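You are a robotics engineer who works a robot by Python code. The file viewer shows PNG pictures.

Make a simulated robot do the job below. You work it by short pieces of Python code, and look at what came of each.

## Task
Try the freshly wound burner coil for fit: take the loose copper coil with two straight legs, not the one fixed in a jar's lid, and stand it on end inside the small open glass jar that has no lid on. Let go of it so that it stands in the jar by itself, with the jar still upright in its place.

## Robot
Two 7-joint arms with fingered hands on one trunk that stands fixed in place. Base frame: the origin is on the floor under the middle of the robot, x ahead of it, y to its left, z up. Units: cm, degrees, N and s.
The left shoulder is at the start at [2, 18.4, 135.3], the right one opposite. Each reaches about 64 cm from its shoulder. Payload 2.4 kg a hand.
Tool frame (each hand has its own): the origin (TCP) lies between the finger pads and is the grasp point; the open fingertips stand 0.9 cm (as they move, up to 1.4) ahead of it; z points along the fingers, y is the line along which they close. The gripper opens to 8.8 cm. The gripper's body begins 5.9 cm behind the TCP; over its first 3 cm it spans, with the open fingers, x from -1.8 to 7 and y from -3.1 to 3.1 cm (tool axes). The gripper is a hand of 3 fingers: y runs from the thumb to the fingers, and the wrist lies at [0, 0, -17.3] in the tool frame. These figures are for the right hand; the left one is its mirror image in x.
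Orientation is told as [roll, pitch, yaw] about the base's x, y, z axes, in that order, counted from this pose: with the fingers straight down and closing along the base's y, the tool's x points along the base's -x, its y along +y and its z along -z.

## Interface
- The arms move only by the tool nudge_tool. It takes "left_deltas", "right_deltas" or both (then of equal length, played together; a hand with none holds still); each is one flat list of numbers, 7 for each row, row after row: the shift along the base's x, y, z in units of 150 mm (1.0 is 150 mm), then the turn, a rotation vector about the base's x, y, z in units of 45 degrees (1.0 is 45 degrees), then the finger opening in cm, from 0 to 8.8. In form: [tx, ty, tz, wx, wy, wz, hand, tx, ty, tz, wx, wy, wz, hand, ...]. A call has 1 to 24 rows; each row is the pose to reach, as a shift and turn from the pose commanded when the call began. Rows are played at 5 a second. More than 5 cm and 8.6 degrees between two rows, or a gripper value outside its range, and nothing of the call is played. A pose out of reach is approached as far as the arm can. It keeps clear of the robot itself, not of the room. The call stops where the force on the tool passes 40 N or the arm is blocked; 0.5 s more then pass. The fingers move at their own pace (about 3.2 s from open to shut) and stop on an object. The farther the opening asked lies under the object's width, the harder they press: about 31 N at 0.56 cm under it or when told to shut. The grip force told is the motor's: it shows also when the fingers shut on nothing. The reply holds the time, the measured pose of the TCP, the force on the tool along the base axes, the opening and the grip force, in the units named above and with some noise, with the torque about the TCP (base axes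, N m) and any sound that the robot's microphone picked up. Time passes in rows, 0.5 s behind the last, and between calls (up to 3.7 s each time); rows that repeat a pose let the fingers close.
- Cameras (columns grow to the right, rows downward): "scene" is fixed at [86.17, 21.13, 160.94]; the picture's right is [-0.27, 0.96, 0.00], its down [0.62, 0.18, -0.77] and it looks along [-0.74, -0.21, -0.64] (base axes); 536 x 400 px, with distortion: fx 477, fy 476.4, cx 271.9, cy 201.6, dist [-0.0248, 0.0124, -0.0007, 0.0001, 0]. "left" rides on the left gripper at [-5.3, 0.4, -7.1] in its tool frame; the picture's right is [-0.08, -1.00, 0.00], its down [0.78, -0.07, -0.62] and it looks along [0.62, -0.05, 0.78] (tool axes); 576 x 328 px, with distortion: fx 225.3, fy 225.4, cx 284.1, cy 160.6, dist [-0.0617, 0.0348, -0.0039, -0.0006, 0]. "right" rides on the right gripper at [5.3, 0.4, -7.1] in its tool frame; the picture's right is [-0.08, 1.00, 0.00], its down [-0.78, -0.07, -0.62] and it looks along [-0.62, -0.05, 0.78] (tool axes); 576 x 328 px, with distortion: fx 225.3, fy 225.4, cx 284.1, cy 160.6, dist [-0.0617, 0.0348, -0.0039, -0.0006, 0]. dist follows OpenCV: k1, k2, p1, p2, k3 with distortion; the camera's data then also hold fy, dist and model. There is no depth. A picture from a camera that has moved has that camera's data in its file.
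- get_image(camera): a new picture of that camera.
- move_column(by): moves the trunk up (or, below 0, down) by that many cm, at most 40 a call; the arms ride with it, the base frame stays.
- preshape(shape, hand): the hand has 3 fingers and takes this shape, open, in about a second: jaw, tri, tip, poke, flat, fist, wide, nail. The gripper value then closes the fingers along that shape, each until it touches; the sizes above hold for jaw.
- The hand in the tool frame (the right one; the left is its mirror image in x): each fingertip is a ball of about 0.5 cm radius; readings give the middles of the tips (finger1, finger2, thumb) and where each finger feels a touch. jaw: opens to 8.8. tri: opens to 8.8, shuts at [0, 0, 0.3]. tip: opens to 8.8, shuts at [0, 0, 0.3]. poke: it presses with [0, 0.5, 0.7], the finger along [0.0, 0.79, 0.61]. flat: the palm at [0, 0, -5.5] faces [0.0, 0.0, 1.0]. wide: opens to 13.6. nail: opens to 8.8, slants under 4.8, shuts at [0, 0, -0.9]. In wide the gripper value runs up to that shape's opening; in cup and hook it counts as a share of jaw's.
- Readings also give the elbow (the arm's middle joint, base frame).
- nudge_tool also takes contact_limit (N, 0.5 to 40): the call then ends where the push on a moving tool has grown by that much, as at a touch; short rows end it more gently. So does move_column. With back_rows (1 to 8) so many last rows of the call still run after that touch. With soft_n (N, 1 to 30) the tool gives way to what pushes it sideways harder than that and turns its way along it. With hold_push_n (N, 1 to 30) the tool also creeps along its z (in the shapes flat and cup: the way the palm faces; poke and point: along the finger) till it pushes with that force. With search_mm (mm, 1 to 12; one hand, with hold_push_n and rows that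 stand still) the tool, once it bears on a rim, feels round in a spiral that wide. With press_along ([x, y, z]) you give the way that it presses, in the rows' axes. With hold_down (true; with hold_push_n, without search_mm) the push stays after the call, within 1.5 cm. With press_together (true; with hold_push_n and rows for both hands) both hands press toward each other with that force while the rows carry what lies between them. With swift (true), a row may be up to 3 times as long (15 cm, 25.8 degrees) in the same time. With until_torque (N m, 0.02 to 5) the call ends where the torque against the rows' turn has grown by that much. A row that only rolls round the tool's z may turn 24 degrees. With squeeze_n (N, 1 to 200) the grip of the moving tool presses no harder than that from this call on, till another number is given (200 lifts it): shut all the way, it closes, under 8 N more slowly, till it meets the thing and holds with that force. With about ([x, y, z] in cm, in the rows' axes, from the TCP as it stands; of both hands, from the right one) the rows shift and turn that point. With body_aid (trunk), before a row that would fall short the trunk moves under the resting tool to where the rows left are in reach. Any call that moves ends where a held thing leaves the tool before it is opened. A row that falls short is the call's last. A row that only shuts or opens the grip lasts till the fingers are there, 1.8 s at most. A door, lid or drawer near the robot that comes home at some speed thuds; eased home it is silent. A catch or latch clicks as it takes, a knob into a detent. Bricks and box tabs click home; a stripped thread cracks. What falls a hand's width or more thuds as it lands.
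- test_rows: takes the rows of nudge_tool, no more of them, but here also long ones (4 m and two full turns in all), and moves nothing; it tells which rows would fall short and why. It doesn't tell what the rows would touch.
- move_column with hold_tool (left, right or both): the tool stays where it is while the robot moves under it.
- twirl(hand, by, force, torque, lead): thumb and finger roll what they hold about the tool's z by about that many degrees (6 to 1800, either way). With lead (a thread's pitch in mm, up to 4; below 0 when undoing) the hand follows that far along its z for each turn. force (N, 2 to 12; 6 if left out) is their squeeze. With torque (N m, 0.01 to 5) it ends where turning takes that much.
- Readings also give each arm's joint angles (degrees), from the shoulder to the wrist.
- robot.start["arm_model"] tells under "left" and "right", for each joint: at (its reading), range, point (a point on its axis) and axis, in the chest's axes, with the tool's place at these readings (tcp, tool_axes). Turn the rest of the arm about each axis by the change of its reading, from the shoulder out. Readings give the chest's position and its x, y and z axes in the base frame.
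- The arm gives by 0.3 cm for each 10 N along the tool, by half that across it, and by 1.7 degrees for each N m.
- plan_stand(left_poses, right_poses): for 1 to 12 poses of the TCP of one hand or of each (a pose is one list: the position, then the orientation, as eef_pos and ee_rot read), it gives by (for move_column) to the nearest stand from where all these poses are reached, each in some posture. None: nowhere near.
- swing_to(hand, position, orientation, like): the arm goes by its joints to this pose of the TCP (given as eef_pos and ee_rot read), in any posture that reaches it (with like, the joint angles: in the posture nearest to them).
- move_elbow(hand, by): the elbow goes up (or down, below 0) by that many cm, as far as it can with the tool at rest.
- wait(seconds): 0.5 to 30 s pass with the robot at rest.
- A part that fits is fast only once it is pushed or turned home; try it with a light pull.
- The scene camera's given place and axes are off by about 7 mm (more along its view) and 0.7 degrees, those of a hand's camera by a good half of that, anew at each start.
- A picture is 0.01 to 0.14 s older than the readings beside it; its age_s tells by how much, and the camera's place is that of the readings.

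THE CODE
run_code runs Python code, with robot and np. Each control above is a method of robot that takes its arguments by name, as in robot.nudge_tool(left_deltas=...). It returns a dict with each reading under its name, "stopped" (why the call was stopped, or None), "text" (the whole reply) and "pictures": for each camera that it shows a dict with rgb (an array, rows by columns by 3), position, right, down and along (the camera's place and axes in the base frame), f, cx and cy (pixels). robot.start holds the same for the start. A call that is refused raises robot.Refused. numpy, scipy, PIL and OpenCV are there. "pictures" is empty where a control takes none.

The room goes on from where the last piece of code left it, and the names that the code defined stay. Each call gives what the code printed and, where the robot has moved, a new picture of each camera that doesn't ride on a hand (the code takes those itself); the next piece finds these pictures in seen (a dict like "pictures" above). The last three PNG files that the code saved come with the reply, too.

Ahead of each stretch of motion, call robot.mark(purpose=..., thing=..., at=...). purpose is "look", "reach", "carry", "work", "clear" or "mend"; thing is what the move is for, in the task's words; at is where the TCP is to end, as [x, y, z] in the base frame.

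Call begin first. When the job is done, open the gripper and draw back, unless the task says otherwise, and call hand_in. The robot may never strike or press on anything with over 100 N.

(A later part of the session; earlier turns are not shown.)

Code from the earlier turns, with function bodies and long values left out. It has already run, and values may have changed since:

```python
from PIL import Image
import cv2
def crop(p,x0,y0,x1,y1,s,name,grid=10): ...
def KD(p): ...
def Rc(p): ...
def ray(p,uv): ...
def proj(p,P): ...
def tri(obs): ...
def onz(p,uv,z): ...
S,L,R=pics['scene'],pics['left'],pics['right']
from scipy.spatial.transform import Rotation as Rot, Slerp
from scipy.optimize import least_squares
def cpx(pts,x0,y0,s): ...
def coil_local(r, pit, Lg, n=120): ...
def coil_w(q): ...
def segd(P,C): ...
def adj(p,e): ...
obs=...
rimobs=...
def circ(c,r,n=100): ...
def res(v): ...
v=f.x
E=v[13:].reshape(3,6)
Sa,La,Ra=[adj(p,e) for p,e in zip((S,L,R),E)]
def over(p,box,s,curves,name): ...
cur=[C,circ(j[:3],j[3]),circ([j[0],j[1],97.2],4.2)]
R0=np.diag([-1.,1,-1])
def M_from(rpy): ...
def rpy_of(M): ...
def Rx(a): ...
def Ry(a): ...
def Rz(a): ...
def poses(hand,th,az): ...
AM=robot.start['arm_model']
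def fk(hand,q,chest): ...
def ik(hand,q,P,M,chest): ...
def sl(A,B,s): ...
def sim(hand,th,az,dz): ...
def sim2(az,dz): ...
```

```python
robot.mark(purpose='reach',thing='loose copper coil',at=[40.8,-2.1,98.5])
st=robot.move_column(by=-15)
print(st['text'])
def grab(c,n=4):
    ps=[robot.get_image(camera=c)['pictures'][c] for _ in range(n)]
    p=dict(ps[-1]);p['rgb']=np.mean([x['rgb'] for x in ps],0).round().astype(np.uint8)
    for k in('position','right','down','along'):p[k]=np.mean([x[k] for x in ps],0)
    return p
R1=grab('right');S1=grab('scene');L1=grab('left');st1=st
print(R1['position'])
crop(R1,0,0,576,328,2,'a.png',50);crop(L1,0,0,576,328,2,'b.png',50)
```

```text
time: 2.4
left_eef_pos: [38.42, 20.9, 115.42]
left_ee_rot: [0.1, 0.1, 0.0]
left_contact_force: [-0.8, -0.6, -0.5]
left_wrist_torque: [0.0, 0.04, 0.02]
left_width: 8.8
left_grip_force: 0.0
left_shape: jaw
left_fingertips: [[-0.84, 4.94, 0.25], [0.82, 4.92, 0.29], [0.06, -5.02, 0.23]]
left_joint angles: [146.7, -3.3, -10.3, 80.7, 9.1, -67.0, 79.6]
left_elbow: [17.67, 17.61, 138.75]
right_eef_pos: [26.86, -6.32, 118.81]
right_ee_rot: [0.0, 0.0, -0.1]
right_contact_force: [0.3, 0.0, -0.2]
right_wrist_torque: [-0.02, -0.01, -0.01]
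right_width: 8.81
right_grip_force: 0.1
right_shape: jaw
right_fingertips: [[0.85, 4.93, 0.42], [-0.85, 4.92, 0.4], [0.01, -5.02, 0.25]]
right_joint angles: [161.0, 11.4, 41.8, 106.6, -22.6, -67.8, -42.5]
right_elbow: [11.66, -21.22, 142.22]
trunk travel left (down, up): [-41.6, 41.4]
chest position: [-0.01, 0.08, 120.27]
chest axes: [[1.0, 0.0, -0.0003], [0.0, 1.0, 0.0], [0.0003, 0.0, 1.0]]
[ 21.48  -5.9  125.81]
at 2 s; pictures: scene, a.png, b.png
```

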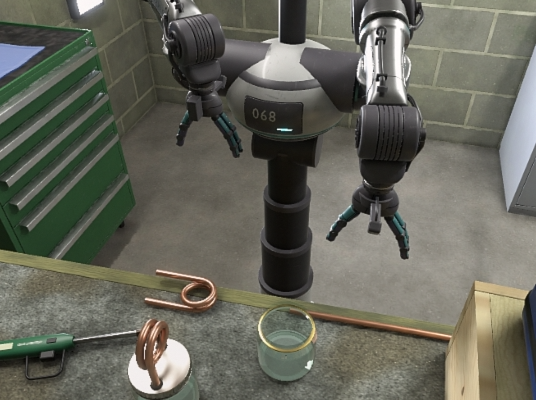

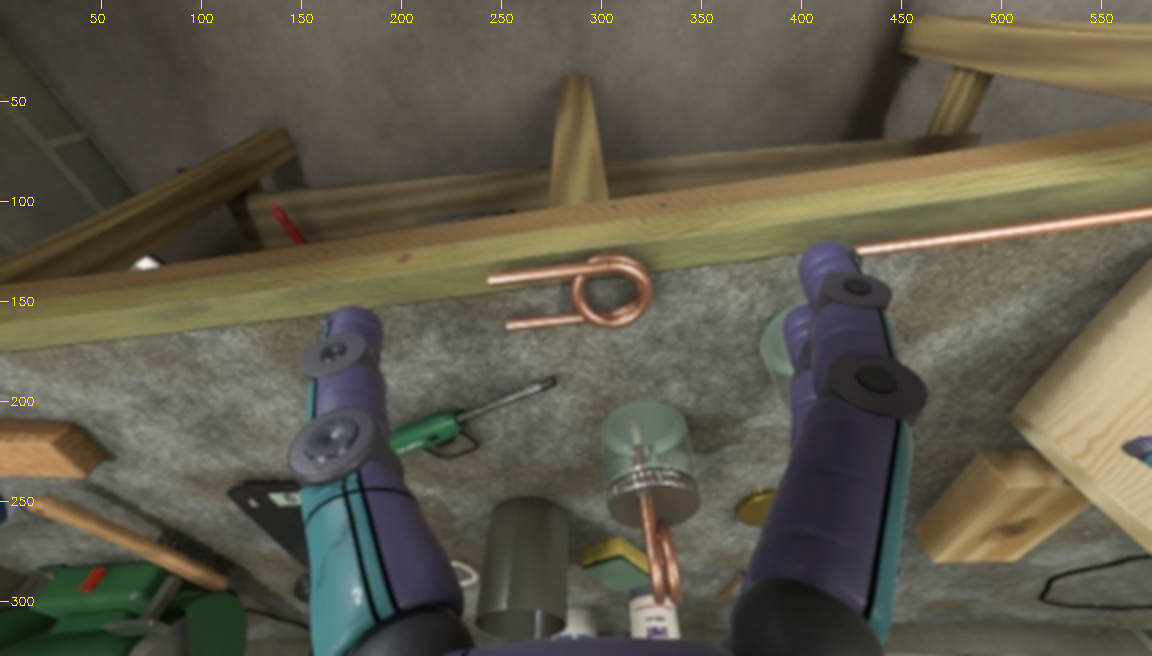

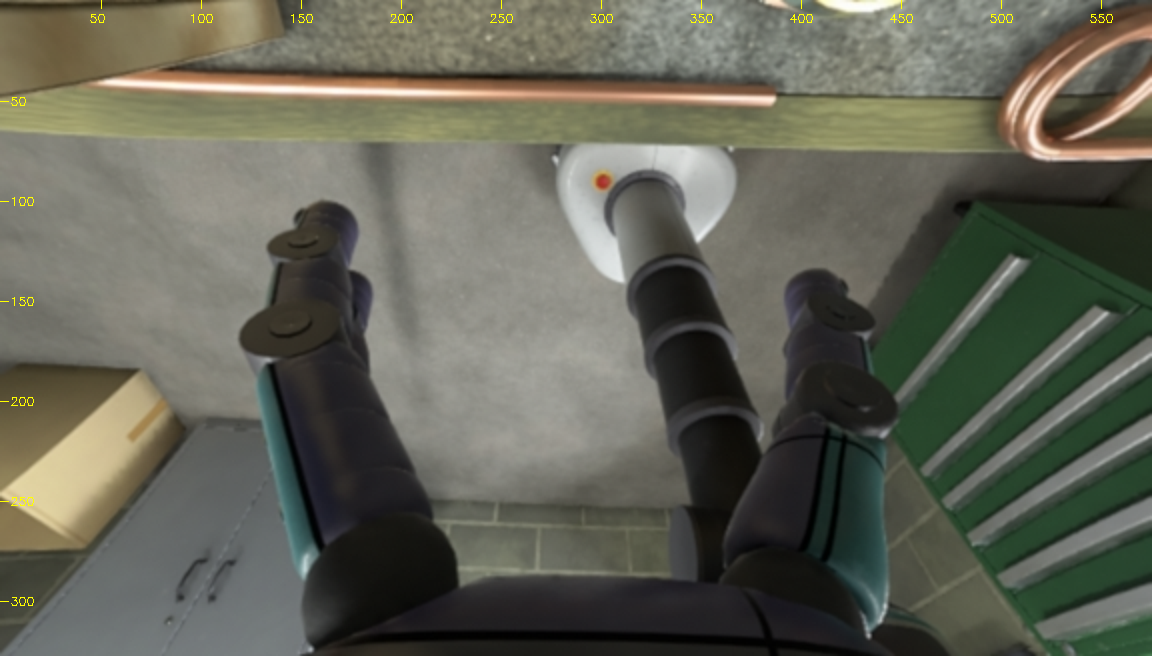

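```python
cmdP=np.array([26.78,-6.36,118.75]);cmdM=M_from([0,0,-0.05])
def rows_of(path):
    out=[]
    for P,M,w in path:
        out+=list((np.array(P)-cmdP)/15)+list(np.degrees(Rot.from_matrix(M@cmdM.T).as_rotvec())/45)+[w]
    return [float(x) for x in out]
def show(st):
    print('stopped',st['stopped'])
    print('\n'.join(l for l in st['text'].split('\n') if not l.startswith('left')))
def go(path,**kw):
    global cmdP,cmdM
    st=robot.nudge_tool(right_deltas=rows_of(path),**kw)
    if st['stopped'] is None: cmdP,cmdM=np.array(path[-1][0],float),path[-1][1]
    else: cmdP,cmdM=np.array(st['right_eef_pos']),M_from(st['right_ee_rot'])
    show(st);return st
def ease(n):
    t=np.arange(1,n+1)/n;return t*t*(3-2*t)
def bez(Ps,s):
    Ps=[np.array(p,float) for p in Ps]
    while len(Ps)>1: Ps=[a+(b-a)*s for a,b in zip(Ps[:-1],Ps[1:])]
    return Ps[0]
A=Rz(3)@R0;pre=np.array([40.8,-2.06,102.5])
path=[(bez([cmdP,[40,-2.3,111],pre],s),sl(cmdM,A,s),3.0) for s in ease(12)]
t=robot.test_rows(right_deltas=rows_of(path));print(t['text'])
st=go(path);st2=st
R2=grab('right',6);S2=grab('scene')
print(R2['position'])
over(R2,np.array((0,0,576,328)),2,cur,'a.png');over(adj(S2,E[0]),np.array((130,180,330,395)),5,cur,'b.png')
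```

```text
every row is in reach
right fingertips at the last pose, as now bent (base frame): [[39.7, 2.8, 102.1], [41.3, 2.8, 102.1], [41.1, -7.1, 102.2]]
stopped None
time: 5.0
right_eef_pos: [40.83, -2.17, 102.41]
right_ee_rot: [0.0, -0.2, 3.0]
right_contact_force: [-0.6, 0.9, -0.6]
right_wrist_torque: [0.02, 0.01, 0.01]
right_width: 2.95
right_grip_force: 0.1
right_shape: jaw
right_fingertips: [[0.87, 2.03, 0.37], [-0.74, 2.0, 0.45], [0.03, -2.08, 0.24]]
right_joint angles: [116.1, -8.0, 32.9, 62.1, -30.2, -60.3, -54.6]
right_elbow: [24.18, -14.07, 128.47]
right joints allow a turn about the tool's z of: [240.0, -130.0]
trunk travel left (down, up): [-41.6, 41.4]
chest position: [-0.01, 0.09, 120.26]
chest axes: [[1.0, 0.0, -0.0003], [0.0, 1.0, -0.0001], [0.0003, 0.0001, 1.0]]
[ 35.51  -1.83 109.56]
at 5 s; pictures: scene, a.png, b.png
```

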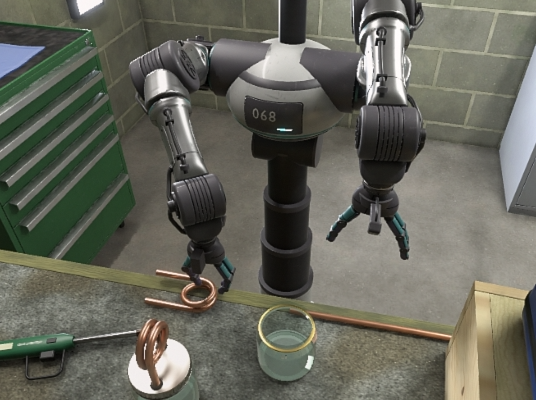

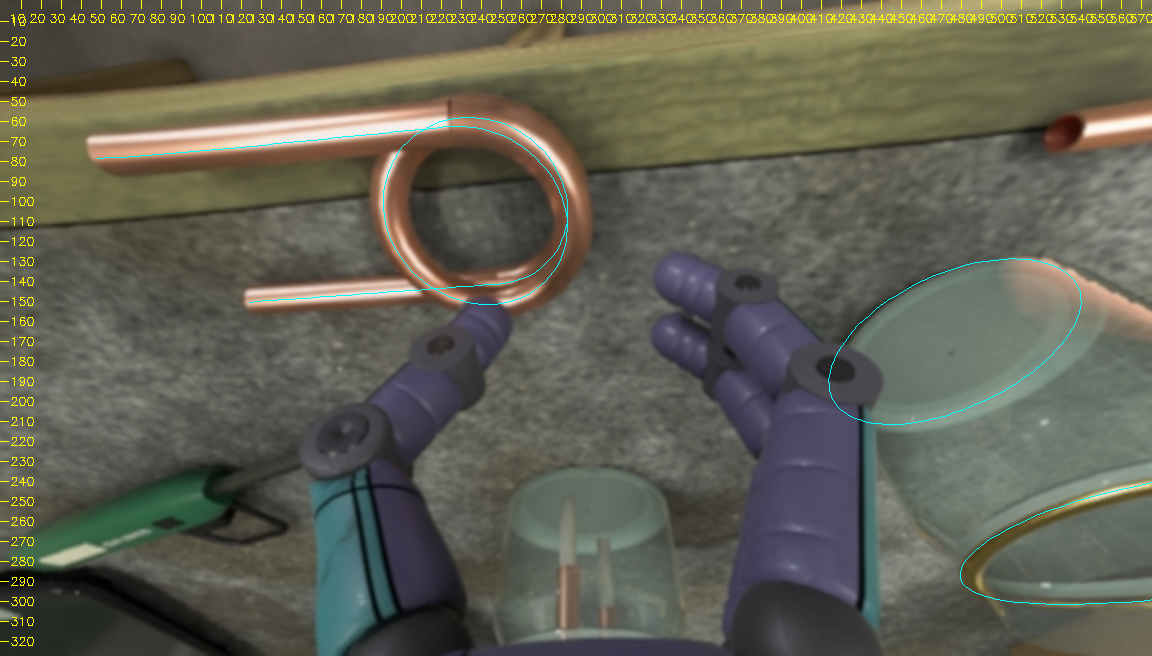

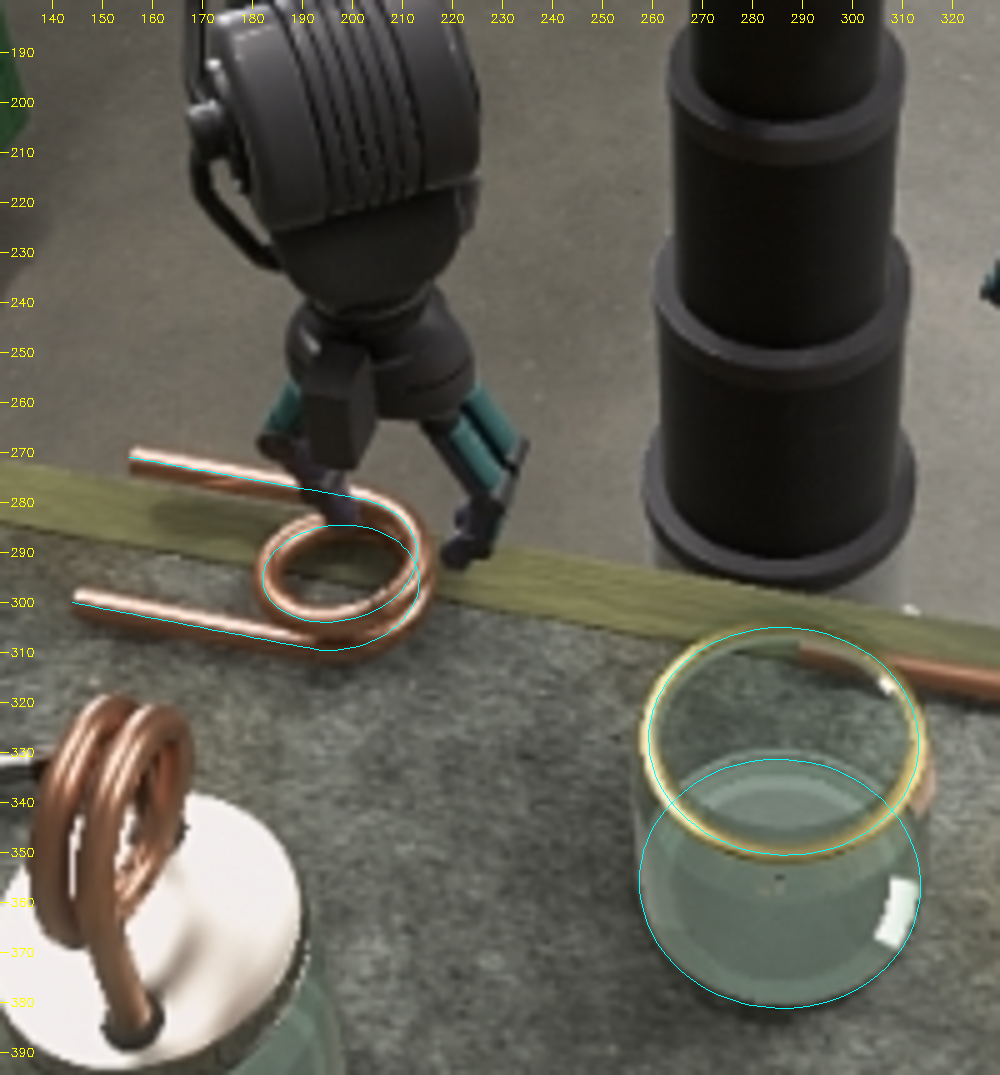

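```python
crop(R2,30,35,390,245,4,'a.png',20);crop(R1,235,115,335,175,10,'b.png');crop(R2,400,110,576,320,5,'c.png',20)
TC=dict(R2);TC.update(position=np.array([5.3,.4,-7.1]),right=np.array([-0.0834,.9965,0]),down=np.array([-.7806,-.0655,-.6215]),along=np.array([-.6193,-.052,.7834]))
def onx(p,uv,x):
    o,d=ray(p,uv);return o+d*(x-o[0])/d[0]
print('thumb knuckles w3',onx(TC,(171,216),.8),onx(TC,(220,172),.7),'open',onx(TC,(167,220),.8),onx(TC,(166,176),.7))
print(proj(TC,st2['right_fingertips']),proj(TC,st1['right_fingertips']))
```

```text
thumb knuckles w3 [ 0.8  -2.96 -3.45] [ 0.7  -2.06 -1.66] open [ 0.8  -3.02 -3.58] [ 0.7  -3.88 -1.7 ]
[[336.67 126.46]
 [333.33 158.63]
 [234.15 153.53]] [[412.63 120.86]
 [401.87 156.67]
 [165.79 158.36]]
at 5 s; pictures: a.png, b.png, c.png
```

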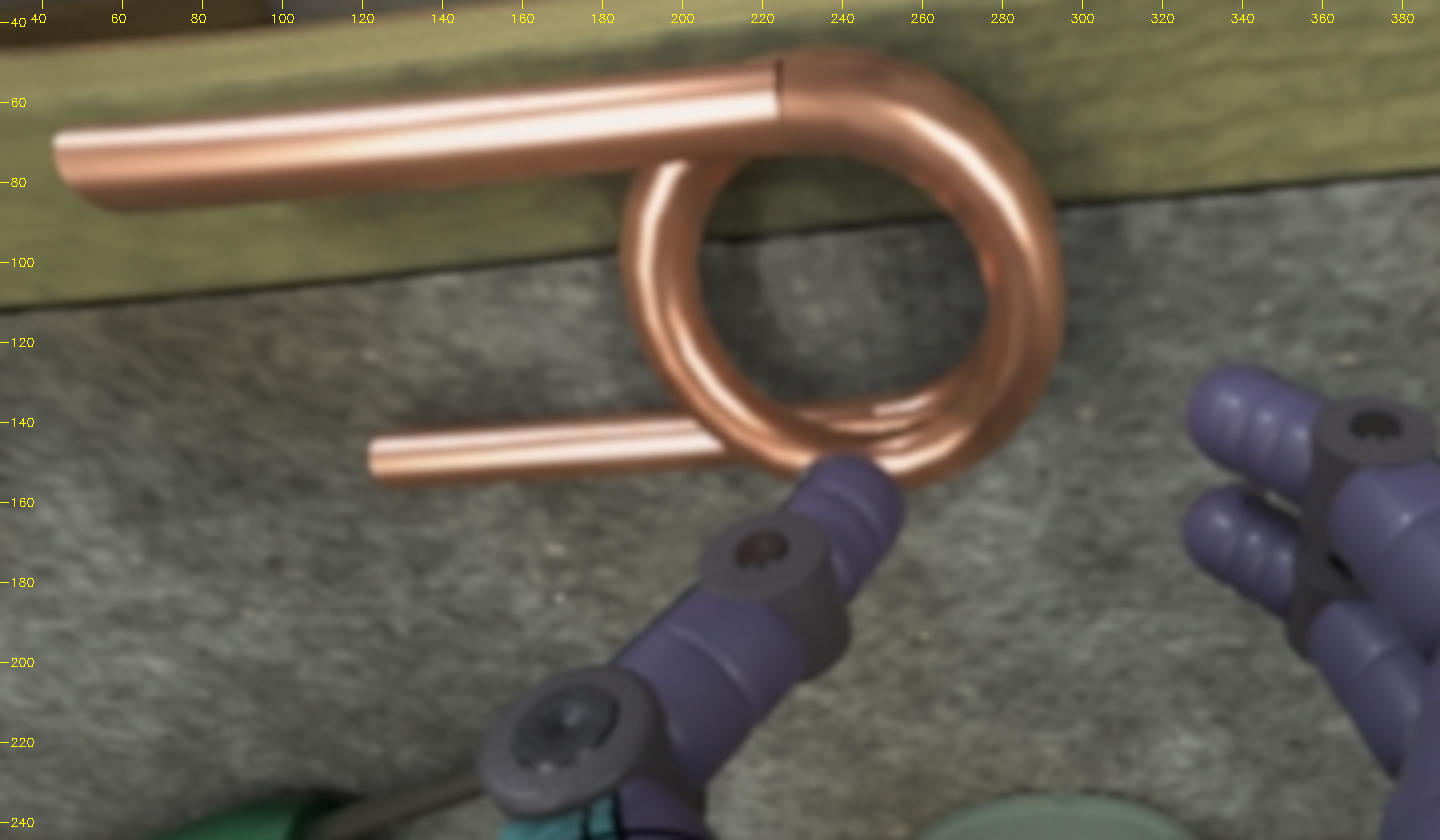

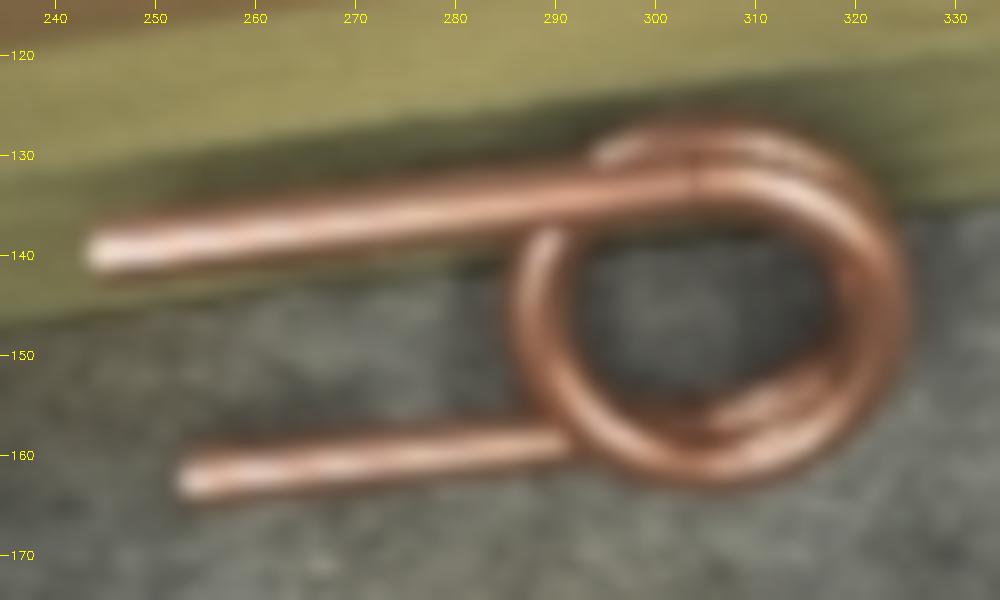

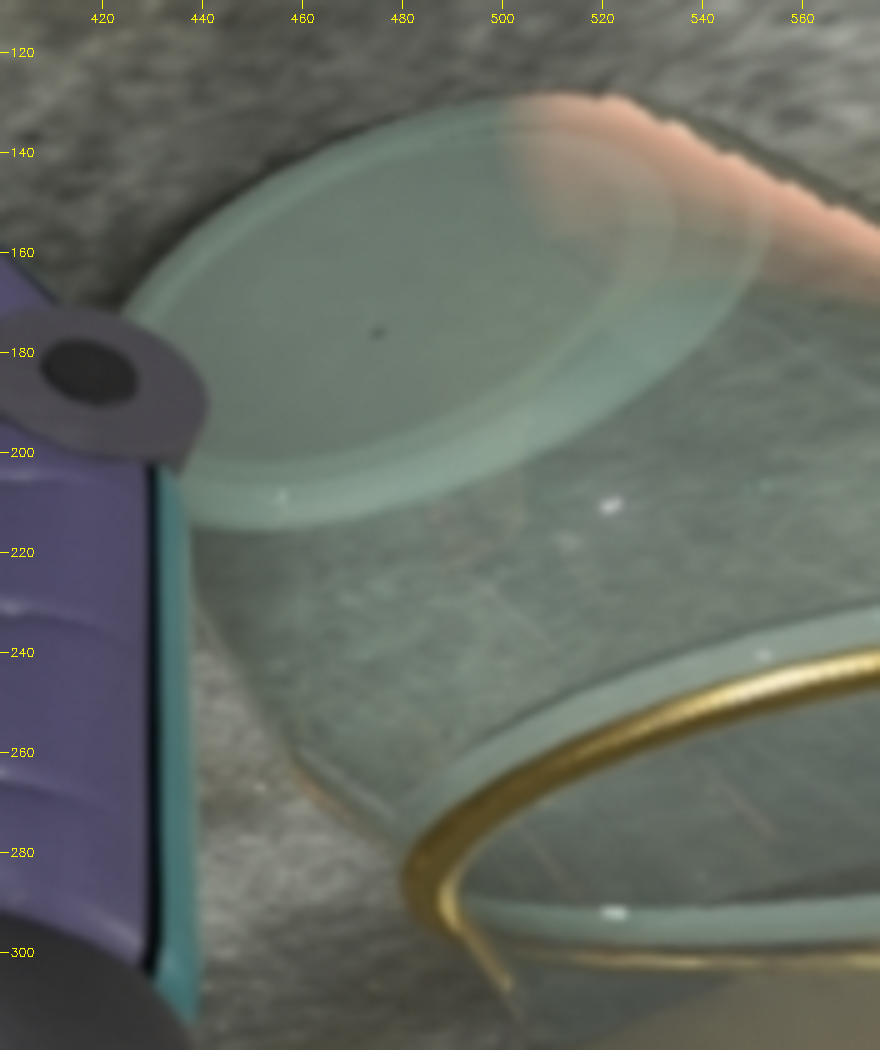

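```python
def adjc(p,e):
    B=Rc(p).T
    return adj(p,np.r_[B@e[:3],B@e[3:]])
def tipsw(st,h): return np.array(st[h+'_fingertips'])@M_from(st[h+'_ee_rot']).T+st[h+'_eef_pos']
def marks(p,box,s,P,name):
    a=crop(p,*box,s,name)
    for u in (proj(p,P)-box[:2]+0.5)*s: cv2.circle(a,tuple(int(x) for x in u),2,(255,0,0),-1)
    Image.fromarray(a).save(name)
marks(adj(S1,E[0]),np.array((165,115,255,170)),12,tipsw(st1,'right'),'a.png')
marks(adj(S1,E[0]),np.array((320,215,420,270)),11,tipsw(st1,'left'),'b.png')
marks(adj(S2,E[0]),np.array((140,255,240,320)),12,tipsw(st2,'right'),'c.png')
```

```text
at 5 s; pictures: a.png, b.png, c.png
```

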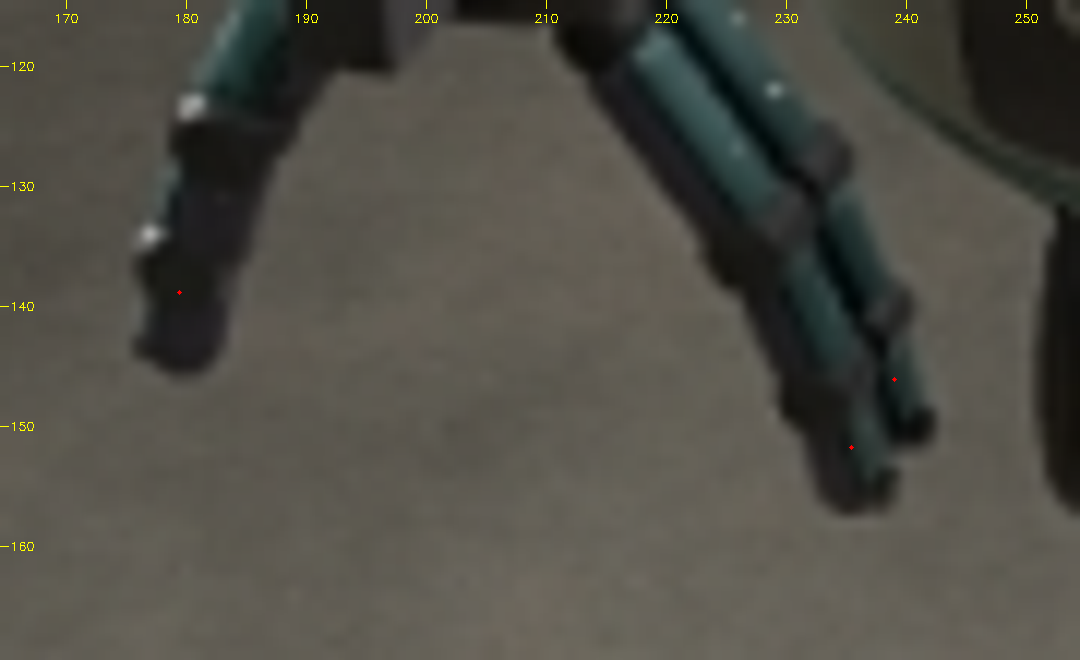

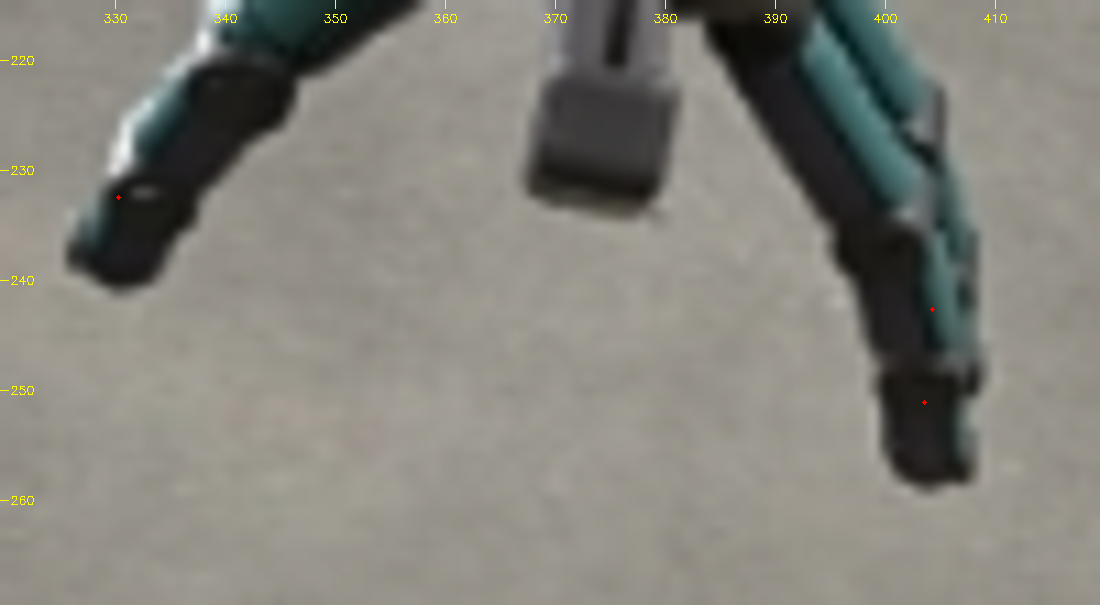

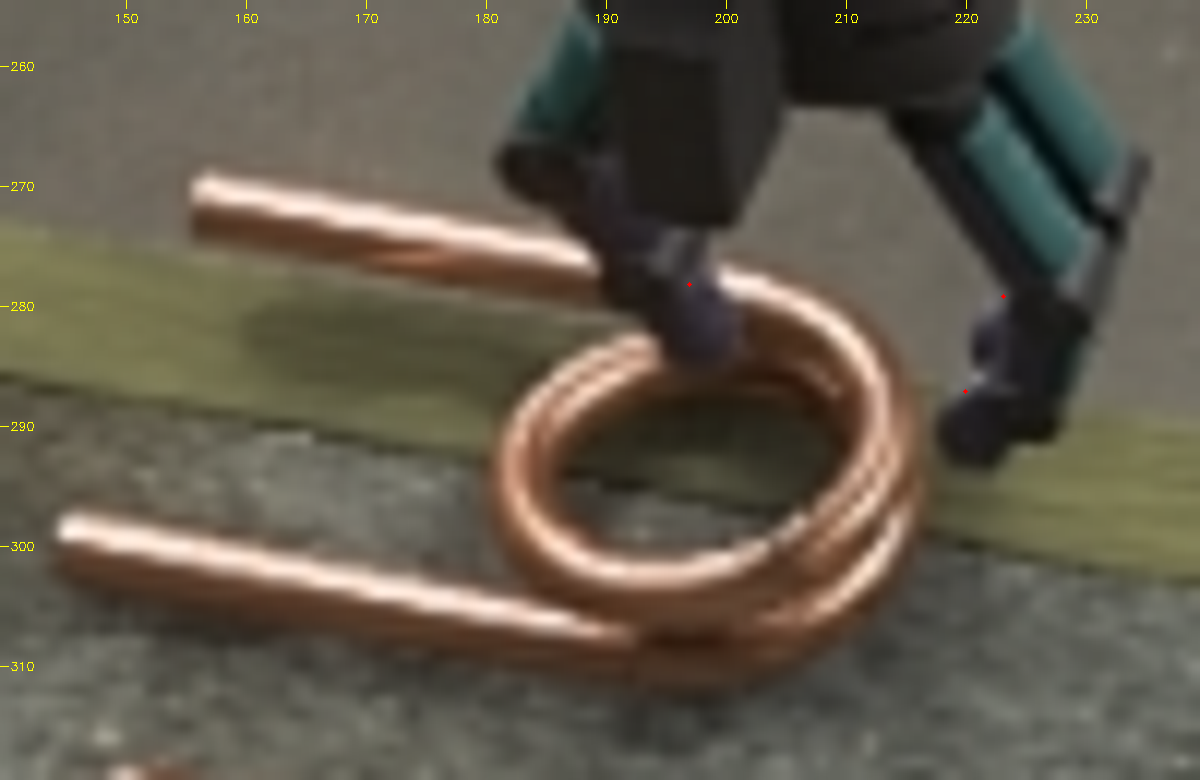

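```python
TL=dict(TC);TL.update(position=np.array([-5.3,.4,-7.1]),right=np.array([-0.0834,-.9965,0]),down=np.array([.7806,-.0655,-.6215]),along=np.array([.6193,-.052,.7834]))
# exact camera offset in tool frame
for p,s_,h in[(R,robot.start,'right'),(R1,st1,'right'),(R2,st2,'right'),(L,robot.start,'left'),(L1,st1,'left')]:
    print((p['position']-s_[h+'_eef_pos'])@M_from(s_[h+'_ee_rot']))
cobs=[(0,)+obs[0],(1,)+obs[1],(2,)+obs[2],
(2,R1,cpx([(250,232),(450,211),(690,185),(790,200),(865,270),(868,370),(800,440),(700,462),(600,425),(543,330),(548,260),(350,461),(530,443),(700,143)],235,115,10),cpx([(182,478),(92,250)],235,115,10)),
(2,R2,cpx([(300,154),(550,130),(778,109),(870,108),(960,165),(1015,250),(1022,350),(975,435),(910,466),(800,455),(715,400),(668,310),(665,210),(500,454),(670,441)],30,35,4),cpx([(378,464),(82,173)],30,35,4))]
robs=[(0,)+rimobs[0],(2,)+rimobs[1],(2,R2,cpx([(860,667),(750,695),(620,742),(500,805),(445,850),(428,890),(455,925),(600,958),(750,964),(860,962)],400,110,5))]
pobs=[(2,TC,np.array(st2['right_fingertips']),np.array([(339.5,138.3),(336,167),(242,161.5)]),2.0),
(2,TC,np.array(st1['right_fingertips'])[[0,2]],np.array([(414,134),(176,166.5)]),2.5),
(1,TL,np.array(st1['left_fingertips'])[[0,2]],np.array([(164,114.5),(407.5,148.5)]),2.5),
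(0,S1,tipsw(st1,'right')[1:],cpx([(853,478),(184,337)],165,115,12),.8),
(0,S1,tipsw(st1,'left')[[0,2]],cpx([(928,450),(121,250)],320,215,11),.8),
(0,S,tipsw(robot.start,'left')[[0,2]],cpx([(820,865),(213,746)],310,40,7),1.0),
(0,S2,tipsw(st2,'right'),cpx([(1008,340),(973,431),(704,330)],140,255,12),.7)]
# free points: jar floor dot, pipe end
fobs=[[(0,S,cpx([(936,603)],130,255,6)[0]),(2,R2,cpx([(378,333)],400,110,5)[0])],
[(0,S,(289,309.5)),(1,L,(352,25)),(1,L1,(386.5,47.5)),(2,R,(377,89)),(2,R2,(532,66))]]
def res2(v):
    q=v[:9];j=v[9:13];E=v[13:31].reshape(3,6);F=v[31:].reshape(-1,3);out=[]
    C=coil_w(q)
    for k,p,pts,ends in cobs:
        sg=1.2 if p is R2 else .5
        U=proj(adjc(p,E[k]),C);out+=[segd(pts,U)/sg,((U[[0,-1]]-ends)/sg/1.4).ravel()]
    for k,p,pts in robs:
        out.append(segd(pts,proj(adjc(p,E[k]),circ(j[:3],j[3])))/(1.5 if p is R2 else .5))
    for k,p,P,uv,sg in pobs: out.append(((proj(adjc(p,E[k]),P)-uv)/sg).ravel())
    for X,ol in zip(F,fobs):
        for k,p,uv in ol: out.append((proj(adjc(p,E[k]),X)[0]-uv)/1.0)
    for e,s in zip(E,[1,.55,.55]): out+=[e[:3]/(0.5*s),e[3:]/np.radians(0.5*s)]
    return np.concatenate(out)
f=least_squares(res2,np.r_[v[:13],np.zeros(18),47.5,12.2,97.5,39.4,10.6,97.7],loss='soft_l1');v2=f.x
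E2=v2[13:31].reshape(3,6)
print(f.cost,v2[:3],np.degrees(v2[3:6]),v2[6:9],'jar',v2[9:13],'free',v2[31:]);print(E2[:,:3],np.degrees(E2[:,3:]))
C=coil_w(v2[:9]);print(C[[0,29,49,69,89,108,128,148,-1]])
for k,p,P,uv,sg in pobs: print((proj(adjc(p,E2[k]),P)-uv).ravel())
j=v2[9:13];cur=[C,circ(j[:3],j[3]),circ([j[0],j[1],C[0,2]-.45],4.1)]
over(adjc(R2,E2[2]),np.array((0,0,576,328)),2,cur,'a.png');over(adjc(S2,E2[0]),np.array((130,255,330,395)),6,cur,'b.png')
```

```text
[ 5.46  0.53 -7.14]
[ 5.38  0.41 -7.  ]
[ 5.27  0.62 -7.17]
[-5.36  0.5  -7.41]
[-5.22  0.47 -7.16]
33.10821414847211 [40.37 -4.7  98.17] [ 0.23 -6.88  2.79] [2.54 1.32 8.66] jar [ 46.88  12.08 104.51   3.79] free [46.91 12.08 97.35 38.88 10.59 97.66]
[[ 0.31 -0.25  0.31]
 [-0.34  0.37 -0.11]
 [-0.23 -0.38 -0.36]] [[-0.03 -0.16  0.08]
 [-0.49 -0.01  0.11]
 [-0.23 -0.28  0.08]]
[[ 43.44 -13.22  97.49]
 [ 43.01  -4.57  97.49]
 [ 40.29  -2.16  97.52]
 [ 37.89  -4.89  97.55]
 [ 40.6   -7.23  98.19]
 [ 42.86  -4.65  98.8 ]
 [ 40.2   -2.16  98.83]
 [ 37.73  -4.83  98.85]
 [ 38.15 -13.48  98.84]]
[ 2.05 -1.81  1.9  -0.67  0.67  0.48]
[ 0.64 -3.04  0.73 -0.03]
[-0.71 -2.35  0.84  0.66]
[-0.04  0.86 -0.23 -0.52]
[-0.48  0.09 -0.47 -0.72]
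[ 0.58  0.32  0.5  -0.44]
[-0.66 -0.25 -0.97  0.13 -1.52 -0.47]
at 5 s; pictures: a.png, b.png
```

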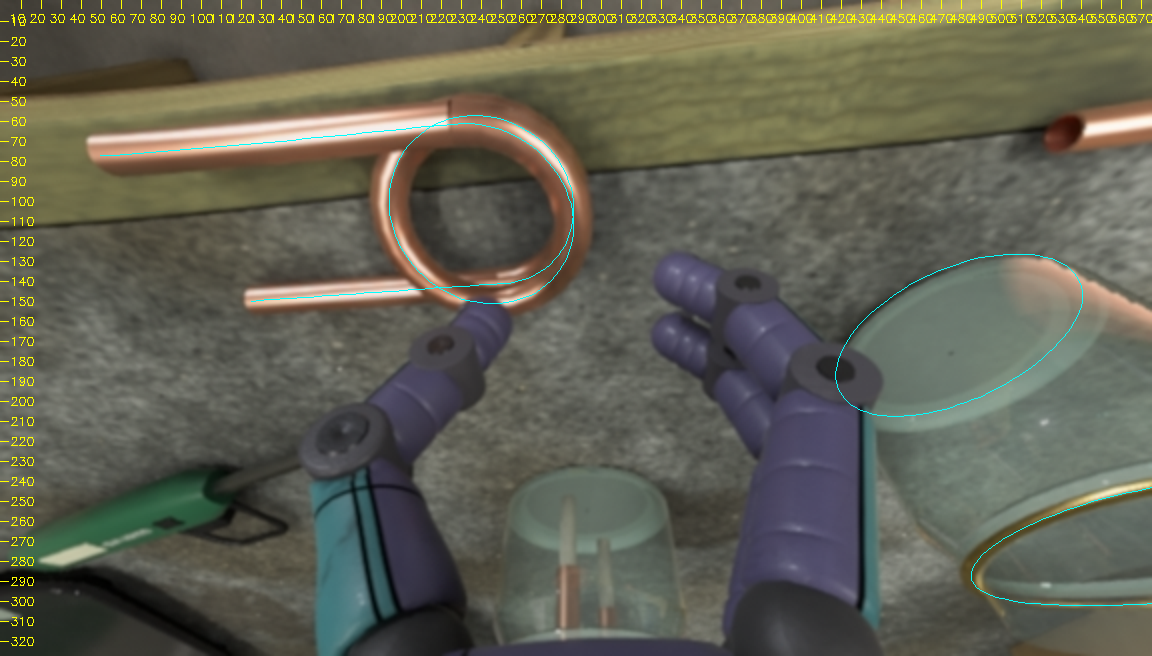

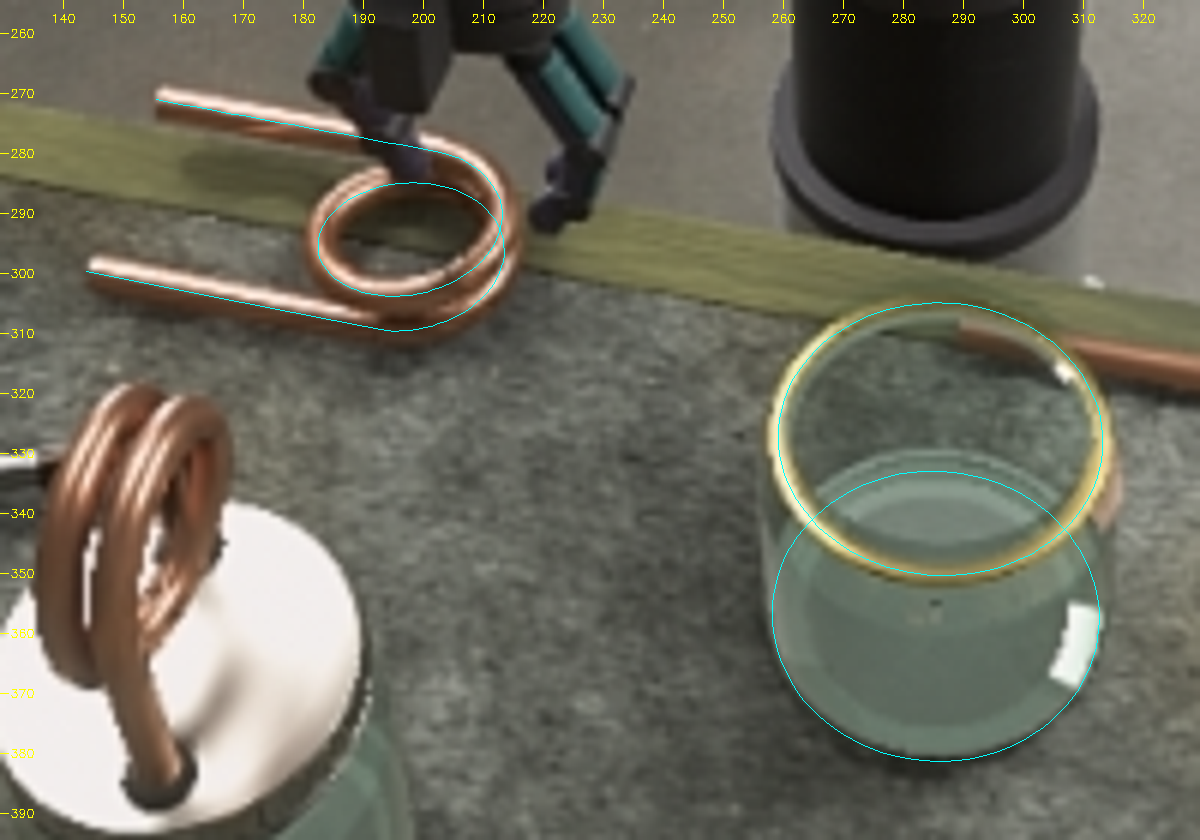

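```python
G=Rz(2.8)@Rx(-8)@R0
gP=np.array([40.25,-2.16,98.17])-0.3*G[:,2]
robot.mark(purpose='reach',thing='loose copper coil',at=[float(x) for x in gP])
path=[(bez([cmdP,gP+[0,.1,1.5],gP],s),sl(cmdM,G,s),3.0) for s in ease(6)]
st=go(path,contact_limit=6)
if st['stopped'] is None:
    R3=grab('right',4);st3=st
    st=go([(cmdP,cmdM,0.0)]*2,squeeze_n=25);st4=st
R4=grab('right',6);S4=grab('scene')
over(adjc(R4,E2[2]),np.array((0,0,576,328)),2,cur,'a.png');over(adjc(S4,E2[0]),np.array((130,255,330,395)),6,cur,'b.png')
```

```text
stopped None
time: 7.1
right_eef_pos: [40.28, -2.18, 98.47]
right_ee_rot: [-7.8, -0.1, 2.9]
right_contact_force: [0.6, -1.0, 0.8]
right_wrist_torque: [0.02, 0.02, 0.0]
right_width: 2.95
right_grip_force: 0.0
right_shape: jaw
right_fingertips: [[0.87, 2.03, 0.37], [-0.74, 2.0, 0.45], [0.03, -2.08, 0.24]]
right_joint angles: [110.7, -14.8, 27.6, 59.0, -32.9, -60.0, -50.1]
right_elbow: [24.47, -11.17, 126.29]
right joints allow a turn about the tool's z of: [230.0, -130.0]
trunk travel left (down, up): [-41.6, 41.4]
chest position: [-0.01, 0.09, 120.26]
chest axes: [[1.0, 0.0, -0.0003], [0.0, 1.0, -0.0001], [0.0003, 0.0001, 1.0]]
stopped None
time: 9.1
right_eef_pos: [40.29, -2.18, 98.47]
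right_ee_rot: [-7.8, -0.1, 2.9]
right_contact_force: [0.3, -0.3, 0.4]
right_mean force: [-0.12, 0.1, -0.05]
right_wrist_torque: [0.01, 0.0, -0.01]
right_width: 0.09
right_grip_force: 24.9
right_shape: jaw
right_fingertips: [[0.87, 0.37, 0.28], [-0.74, 0.47, 0.41], [-0.03, -0.58, 0.2]]
right_touch: [[0.61, 0.28, 0.6], [-0.57, 0.3, 0.69], [0.18, -0.46, 0.38]]
right_joint angles: [110.7, -14.8, 27.6, 59.0, -32.9, -59.9, -50.1]
right_elbow: [24.47, -11.17, 126.29]
right joints allow a turn about the tool's z of: [230.0, -130.0]
trunk travel left (down, up): [-41.6, 41.4]
chest position: [-0.01, 0.08, 120.26]
chest axes: [[1.0, 0.0, -0.0004], [0.0, 1.0, 0.0], [0.0004, 0.0, 1.0]]
at 9 s; pictures: scene, a.png, b.png
```

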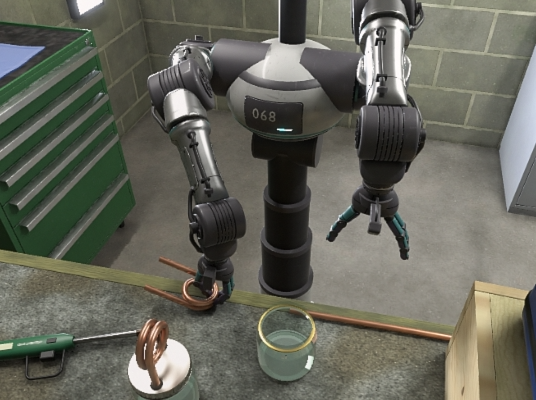

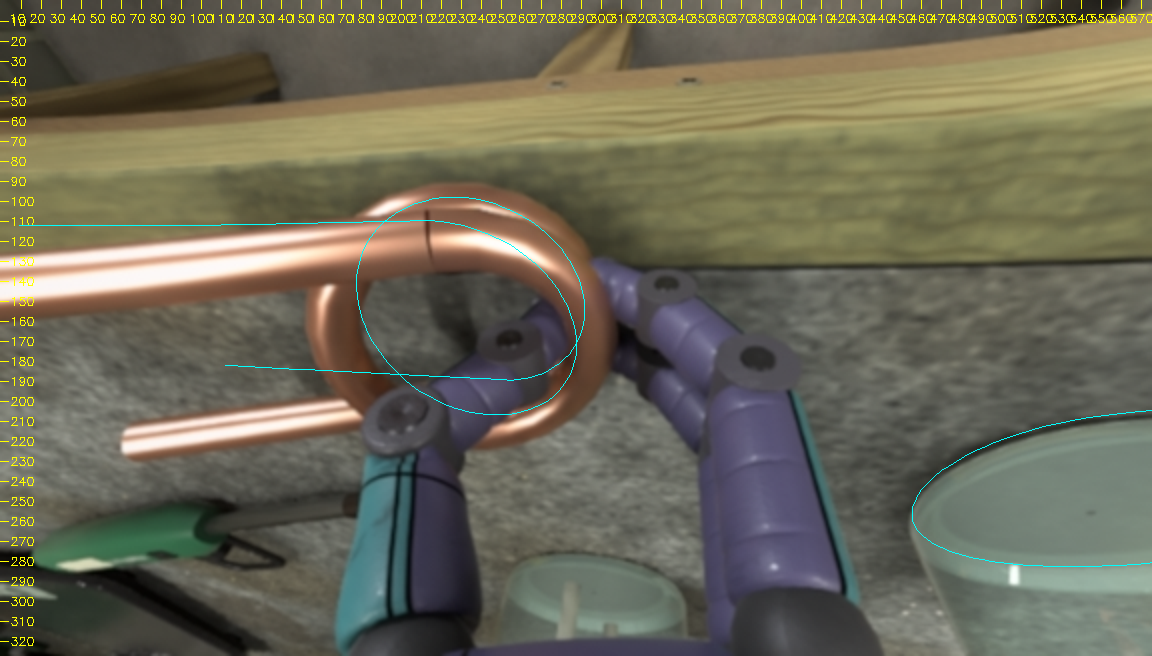

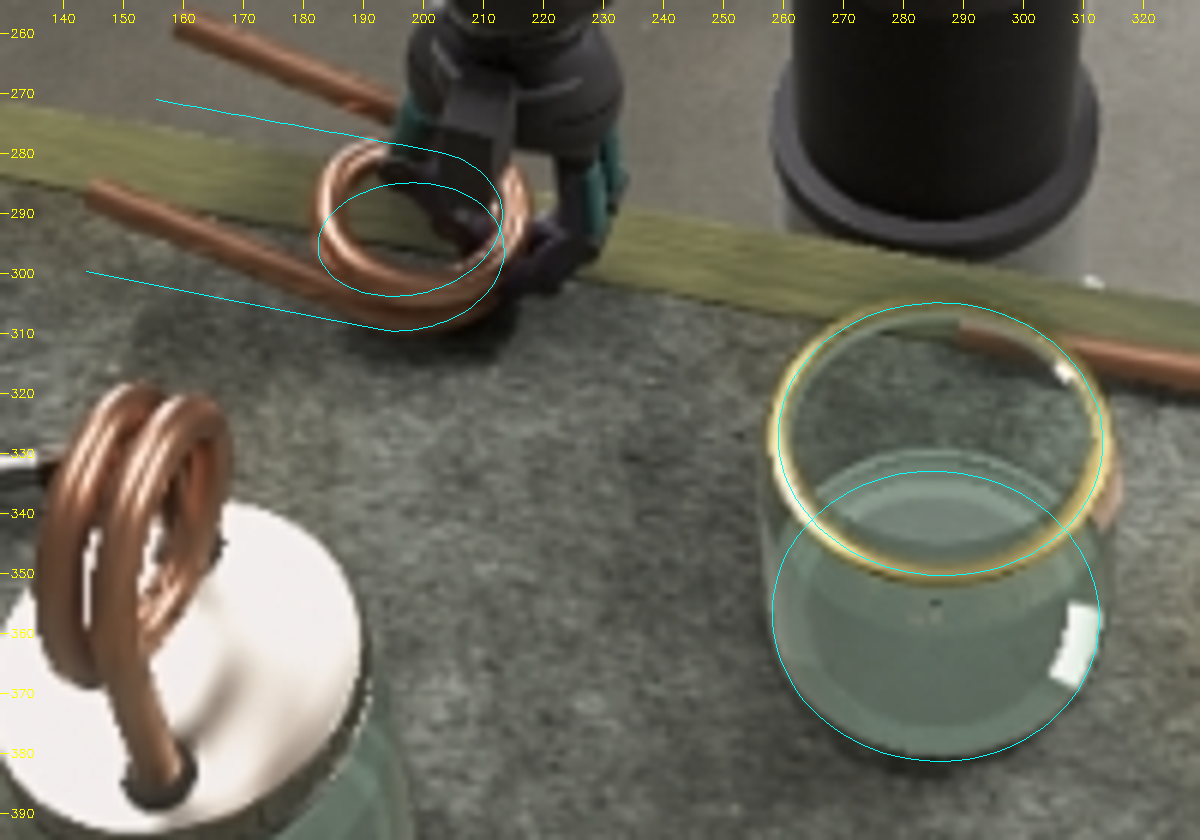

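```python
crop(R4,0,80,440,328,3,'a.png',20);crop(S4,135,245,245,320,11,'b.png')
TCa=adjc(TC,E2[2]);print(TCa['position'])
print('thumb knuckles w3',onx(TCa,(171,216),.7),onx(TCa,(220,172),.6),'shut',onx(TCa,(200,205),.7),onx(TCa,(254,169),.6))
```

```text
[ 5.84  0.21 -7.15]
thumb knuckles w3 [ 0.7  -3.66 -3.01] [ 0.6  -2.63 -0.99] shut [ 0.7  -2.87 -2.62] [ 0.6  -1.37 -0.94]
at 9 s; pictures: a.png, b.png
```

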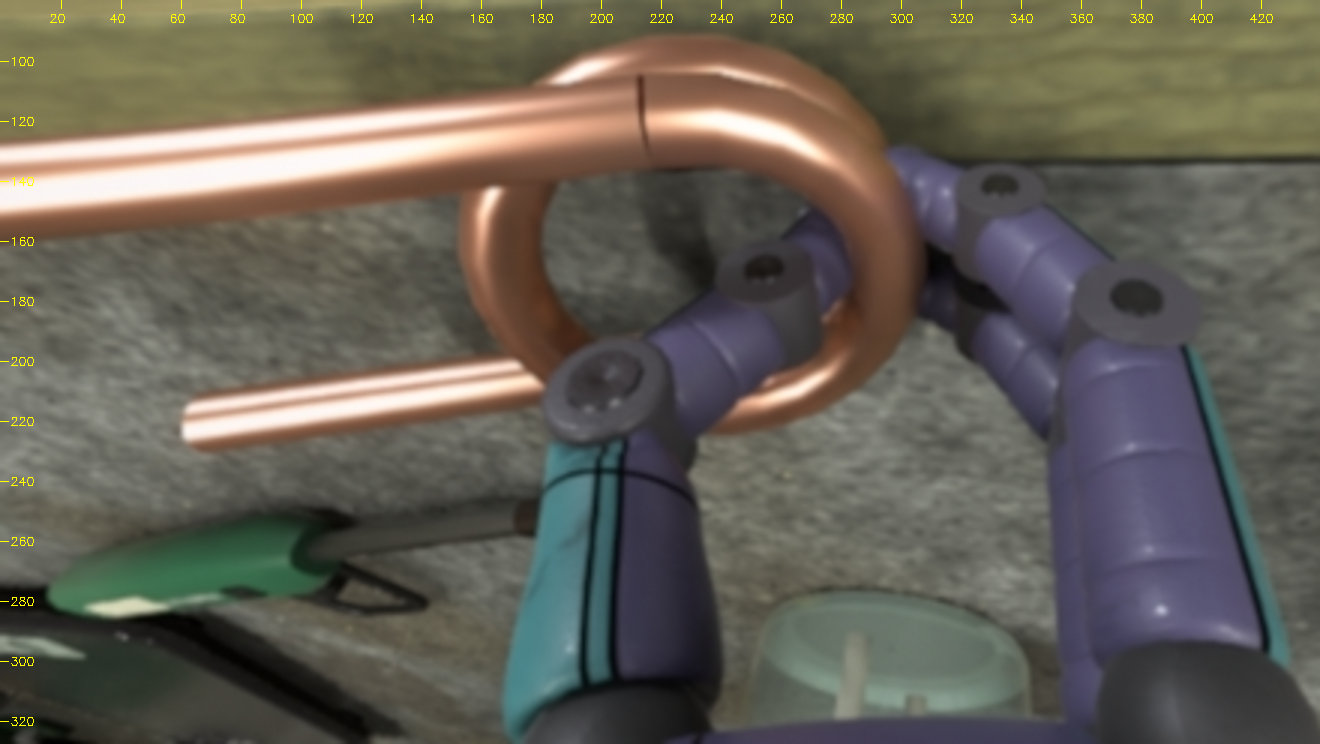

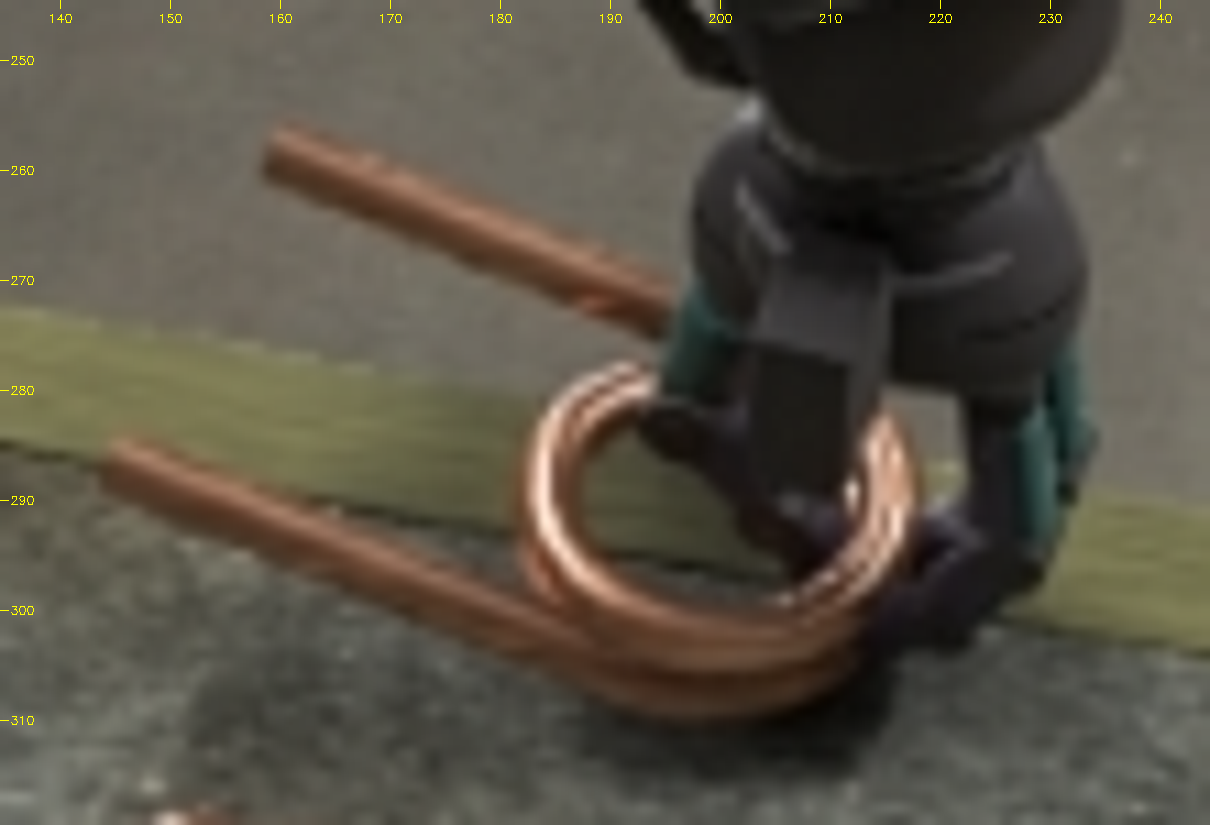

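```python
shape=v2[6:9]
hp=cpx([(10,192),(200,171),(400,148),(641,121),(740,125),(830,165),(885,250),(870,340),(800,400),(740,414),(505,215),(505,280),(530,335),(350,403),(500,384),(680,65)],0,80,3);he=cpx([(194,425)],0,80,3)
sp=cpx([(450,225),(640,303),(300,545),(480,625),(620,683),(720,695),(800,680),(625,388),(565,440),(550,510),(590,590),(690,640),(780,632),(860,575),(887,490)],135,245,11);se=cpx([(108,462),(268,150)],135,245,11)
P4=np.array([40.28,-2.18,98.47]);M4=M_from(st4['right_ee_rot']);Sa=adjc(S4,E2[0])
def res3(q):
    Ct=coil_w(np.r_[q,shape]);U=proj(TCa,Ct);V=proj(Sa,Ct@M4.T+P4)
    return np.r_[segd(hp,U)/2,(U[0]-he[0])/2,segd(sp,V)/.5,((V[[0,-1]]-se)/.6).ravel()]
Rw=Rot.from_rotvec(v2[3:6]).as_matrix()
q0=np.r_[M4.T@(v2[:3]+[0,0,.6]-P4),Rot.from_matrix(M4.T@Rx(-14)@Rw).as_rotvec()]
f=least_squares(res3,q0,loss='soft_l1');qh=f.x;Ct=coil_w(np.r_[qh,shape])
print(f.cost,qh[:3]);print(Ct[[0,29,49,69,89,108,128,148,-1]]);print('long axis in tool',Rot.from_rotvec(qh[3:]).as_matrix()[:,1])
print((Ct@M4.T+P4)[[0,49,-1]])
T=dict(TCa);T['rgb']=R4['rgb']
over(T,np.array((0,0,576,328)),2,[Ct],'a.png');over(Sa,np.array((135,245,245,320)),9,[Ct@M4.T+P4],'b.png')
```

```text
15.889351569052256 [ 0.03 -2.33 -0.14]
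[[ -2.2  -11.12  -0.68]
 [ -2.58  -2.56   0.62]
 [ -0.09   0.08   0.89]
 [  2.54  -2.37   0.38]
 [  0.04  -4.84  -0.54]
 [ -2.47  -2.43  -0.69]
 [ -0.06   0.28  -0.41]
 [  2.64  -2.1   -0.9 ]
 [  3.02 -10.66  -2.2 ]]
long axis in tool [-0.04  0.99  0.15]
[[ 43.03 -12.98 100.66]
 [ 40.38  -2.22  97.58]
 [ 37.78 -12.58 102.09]]
at 9 s; pictures: a.png, b.png
```

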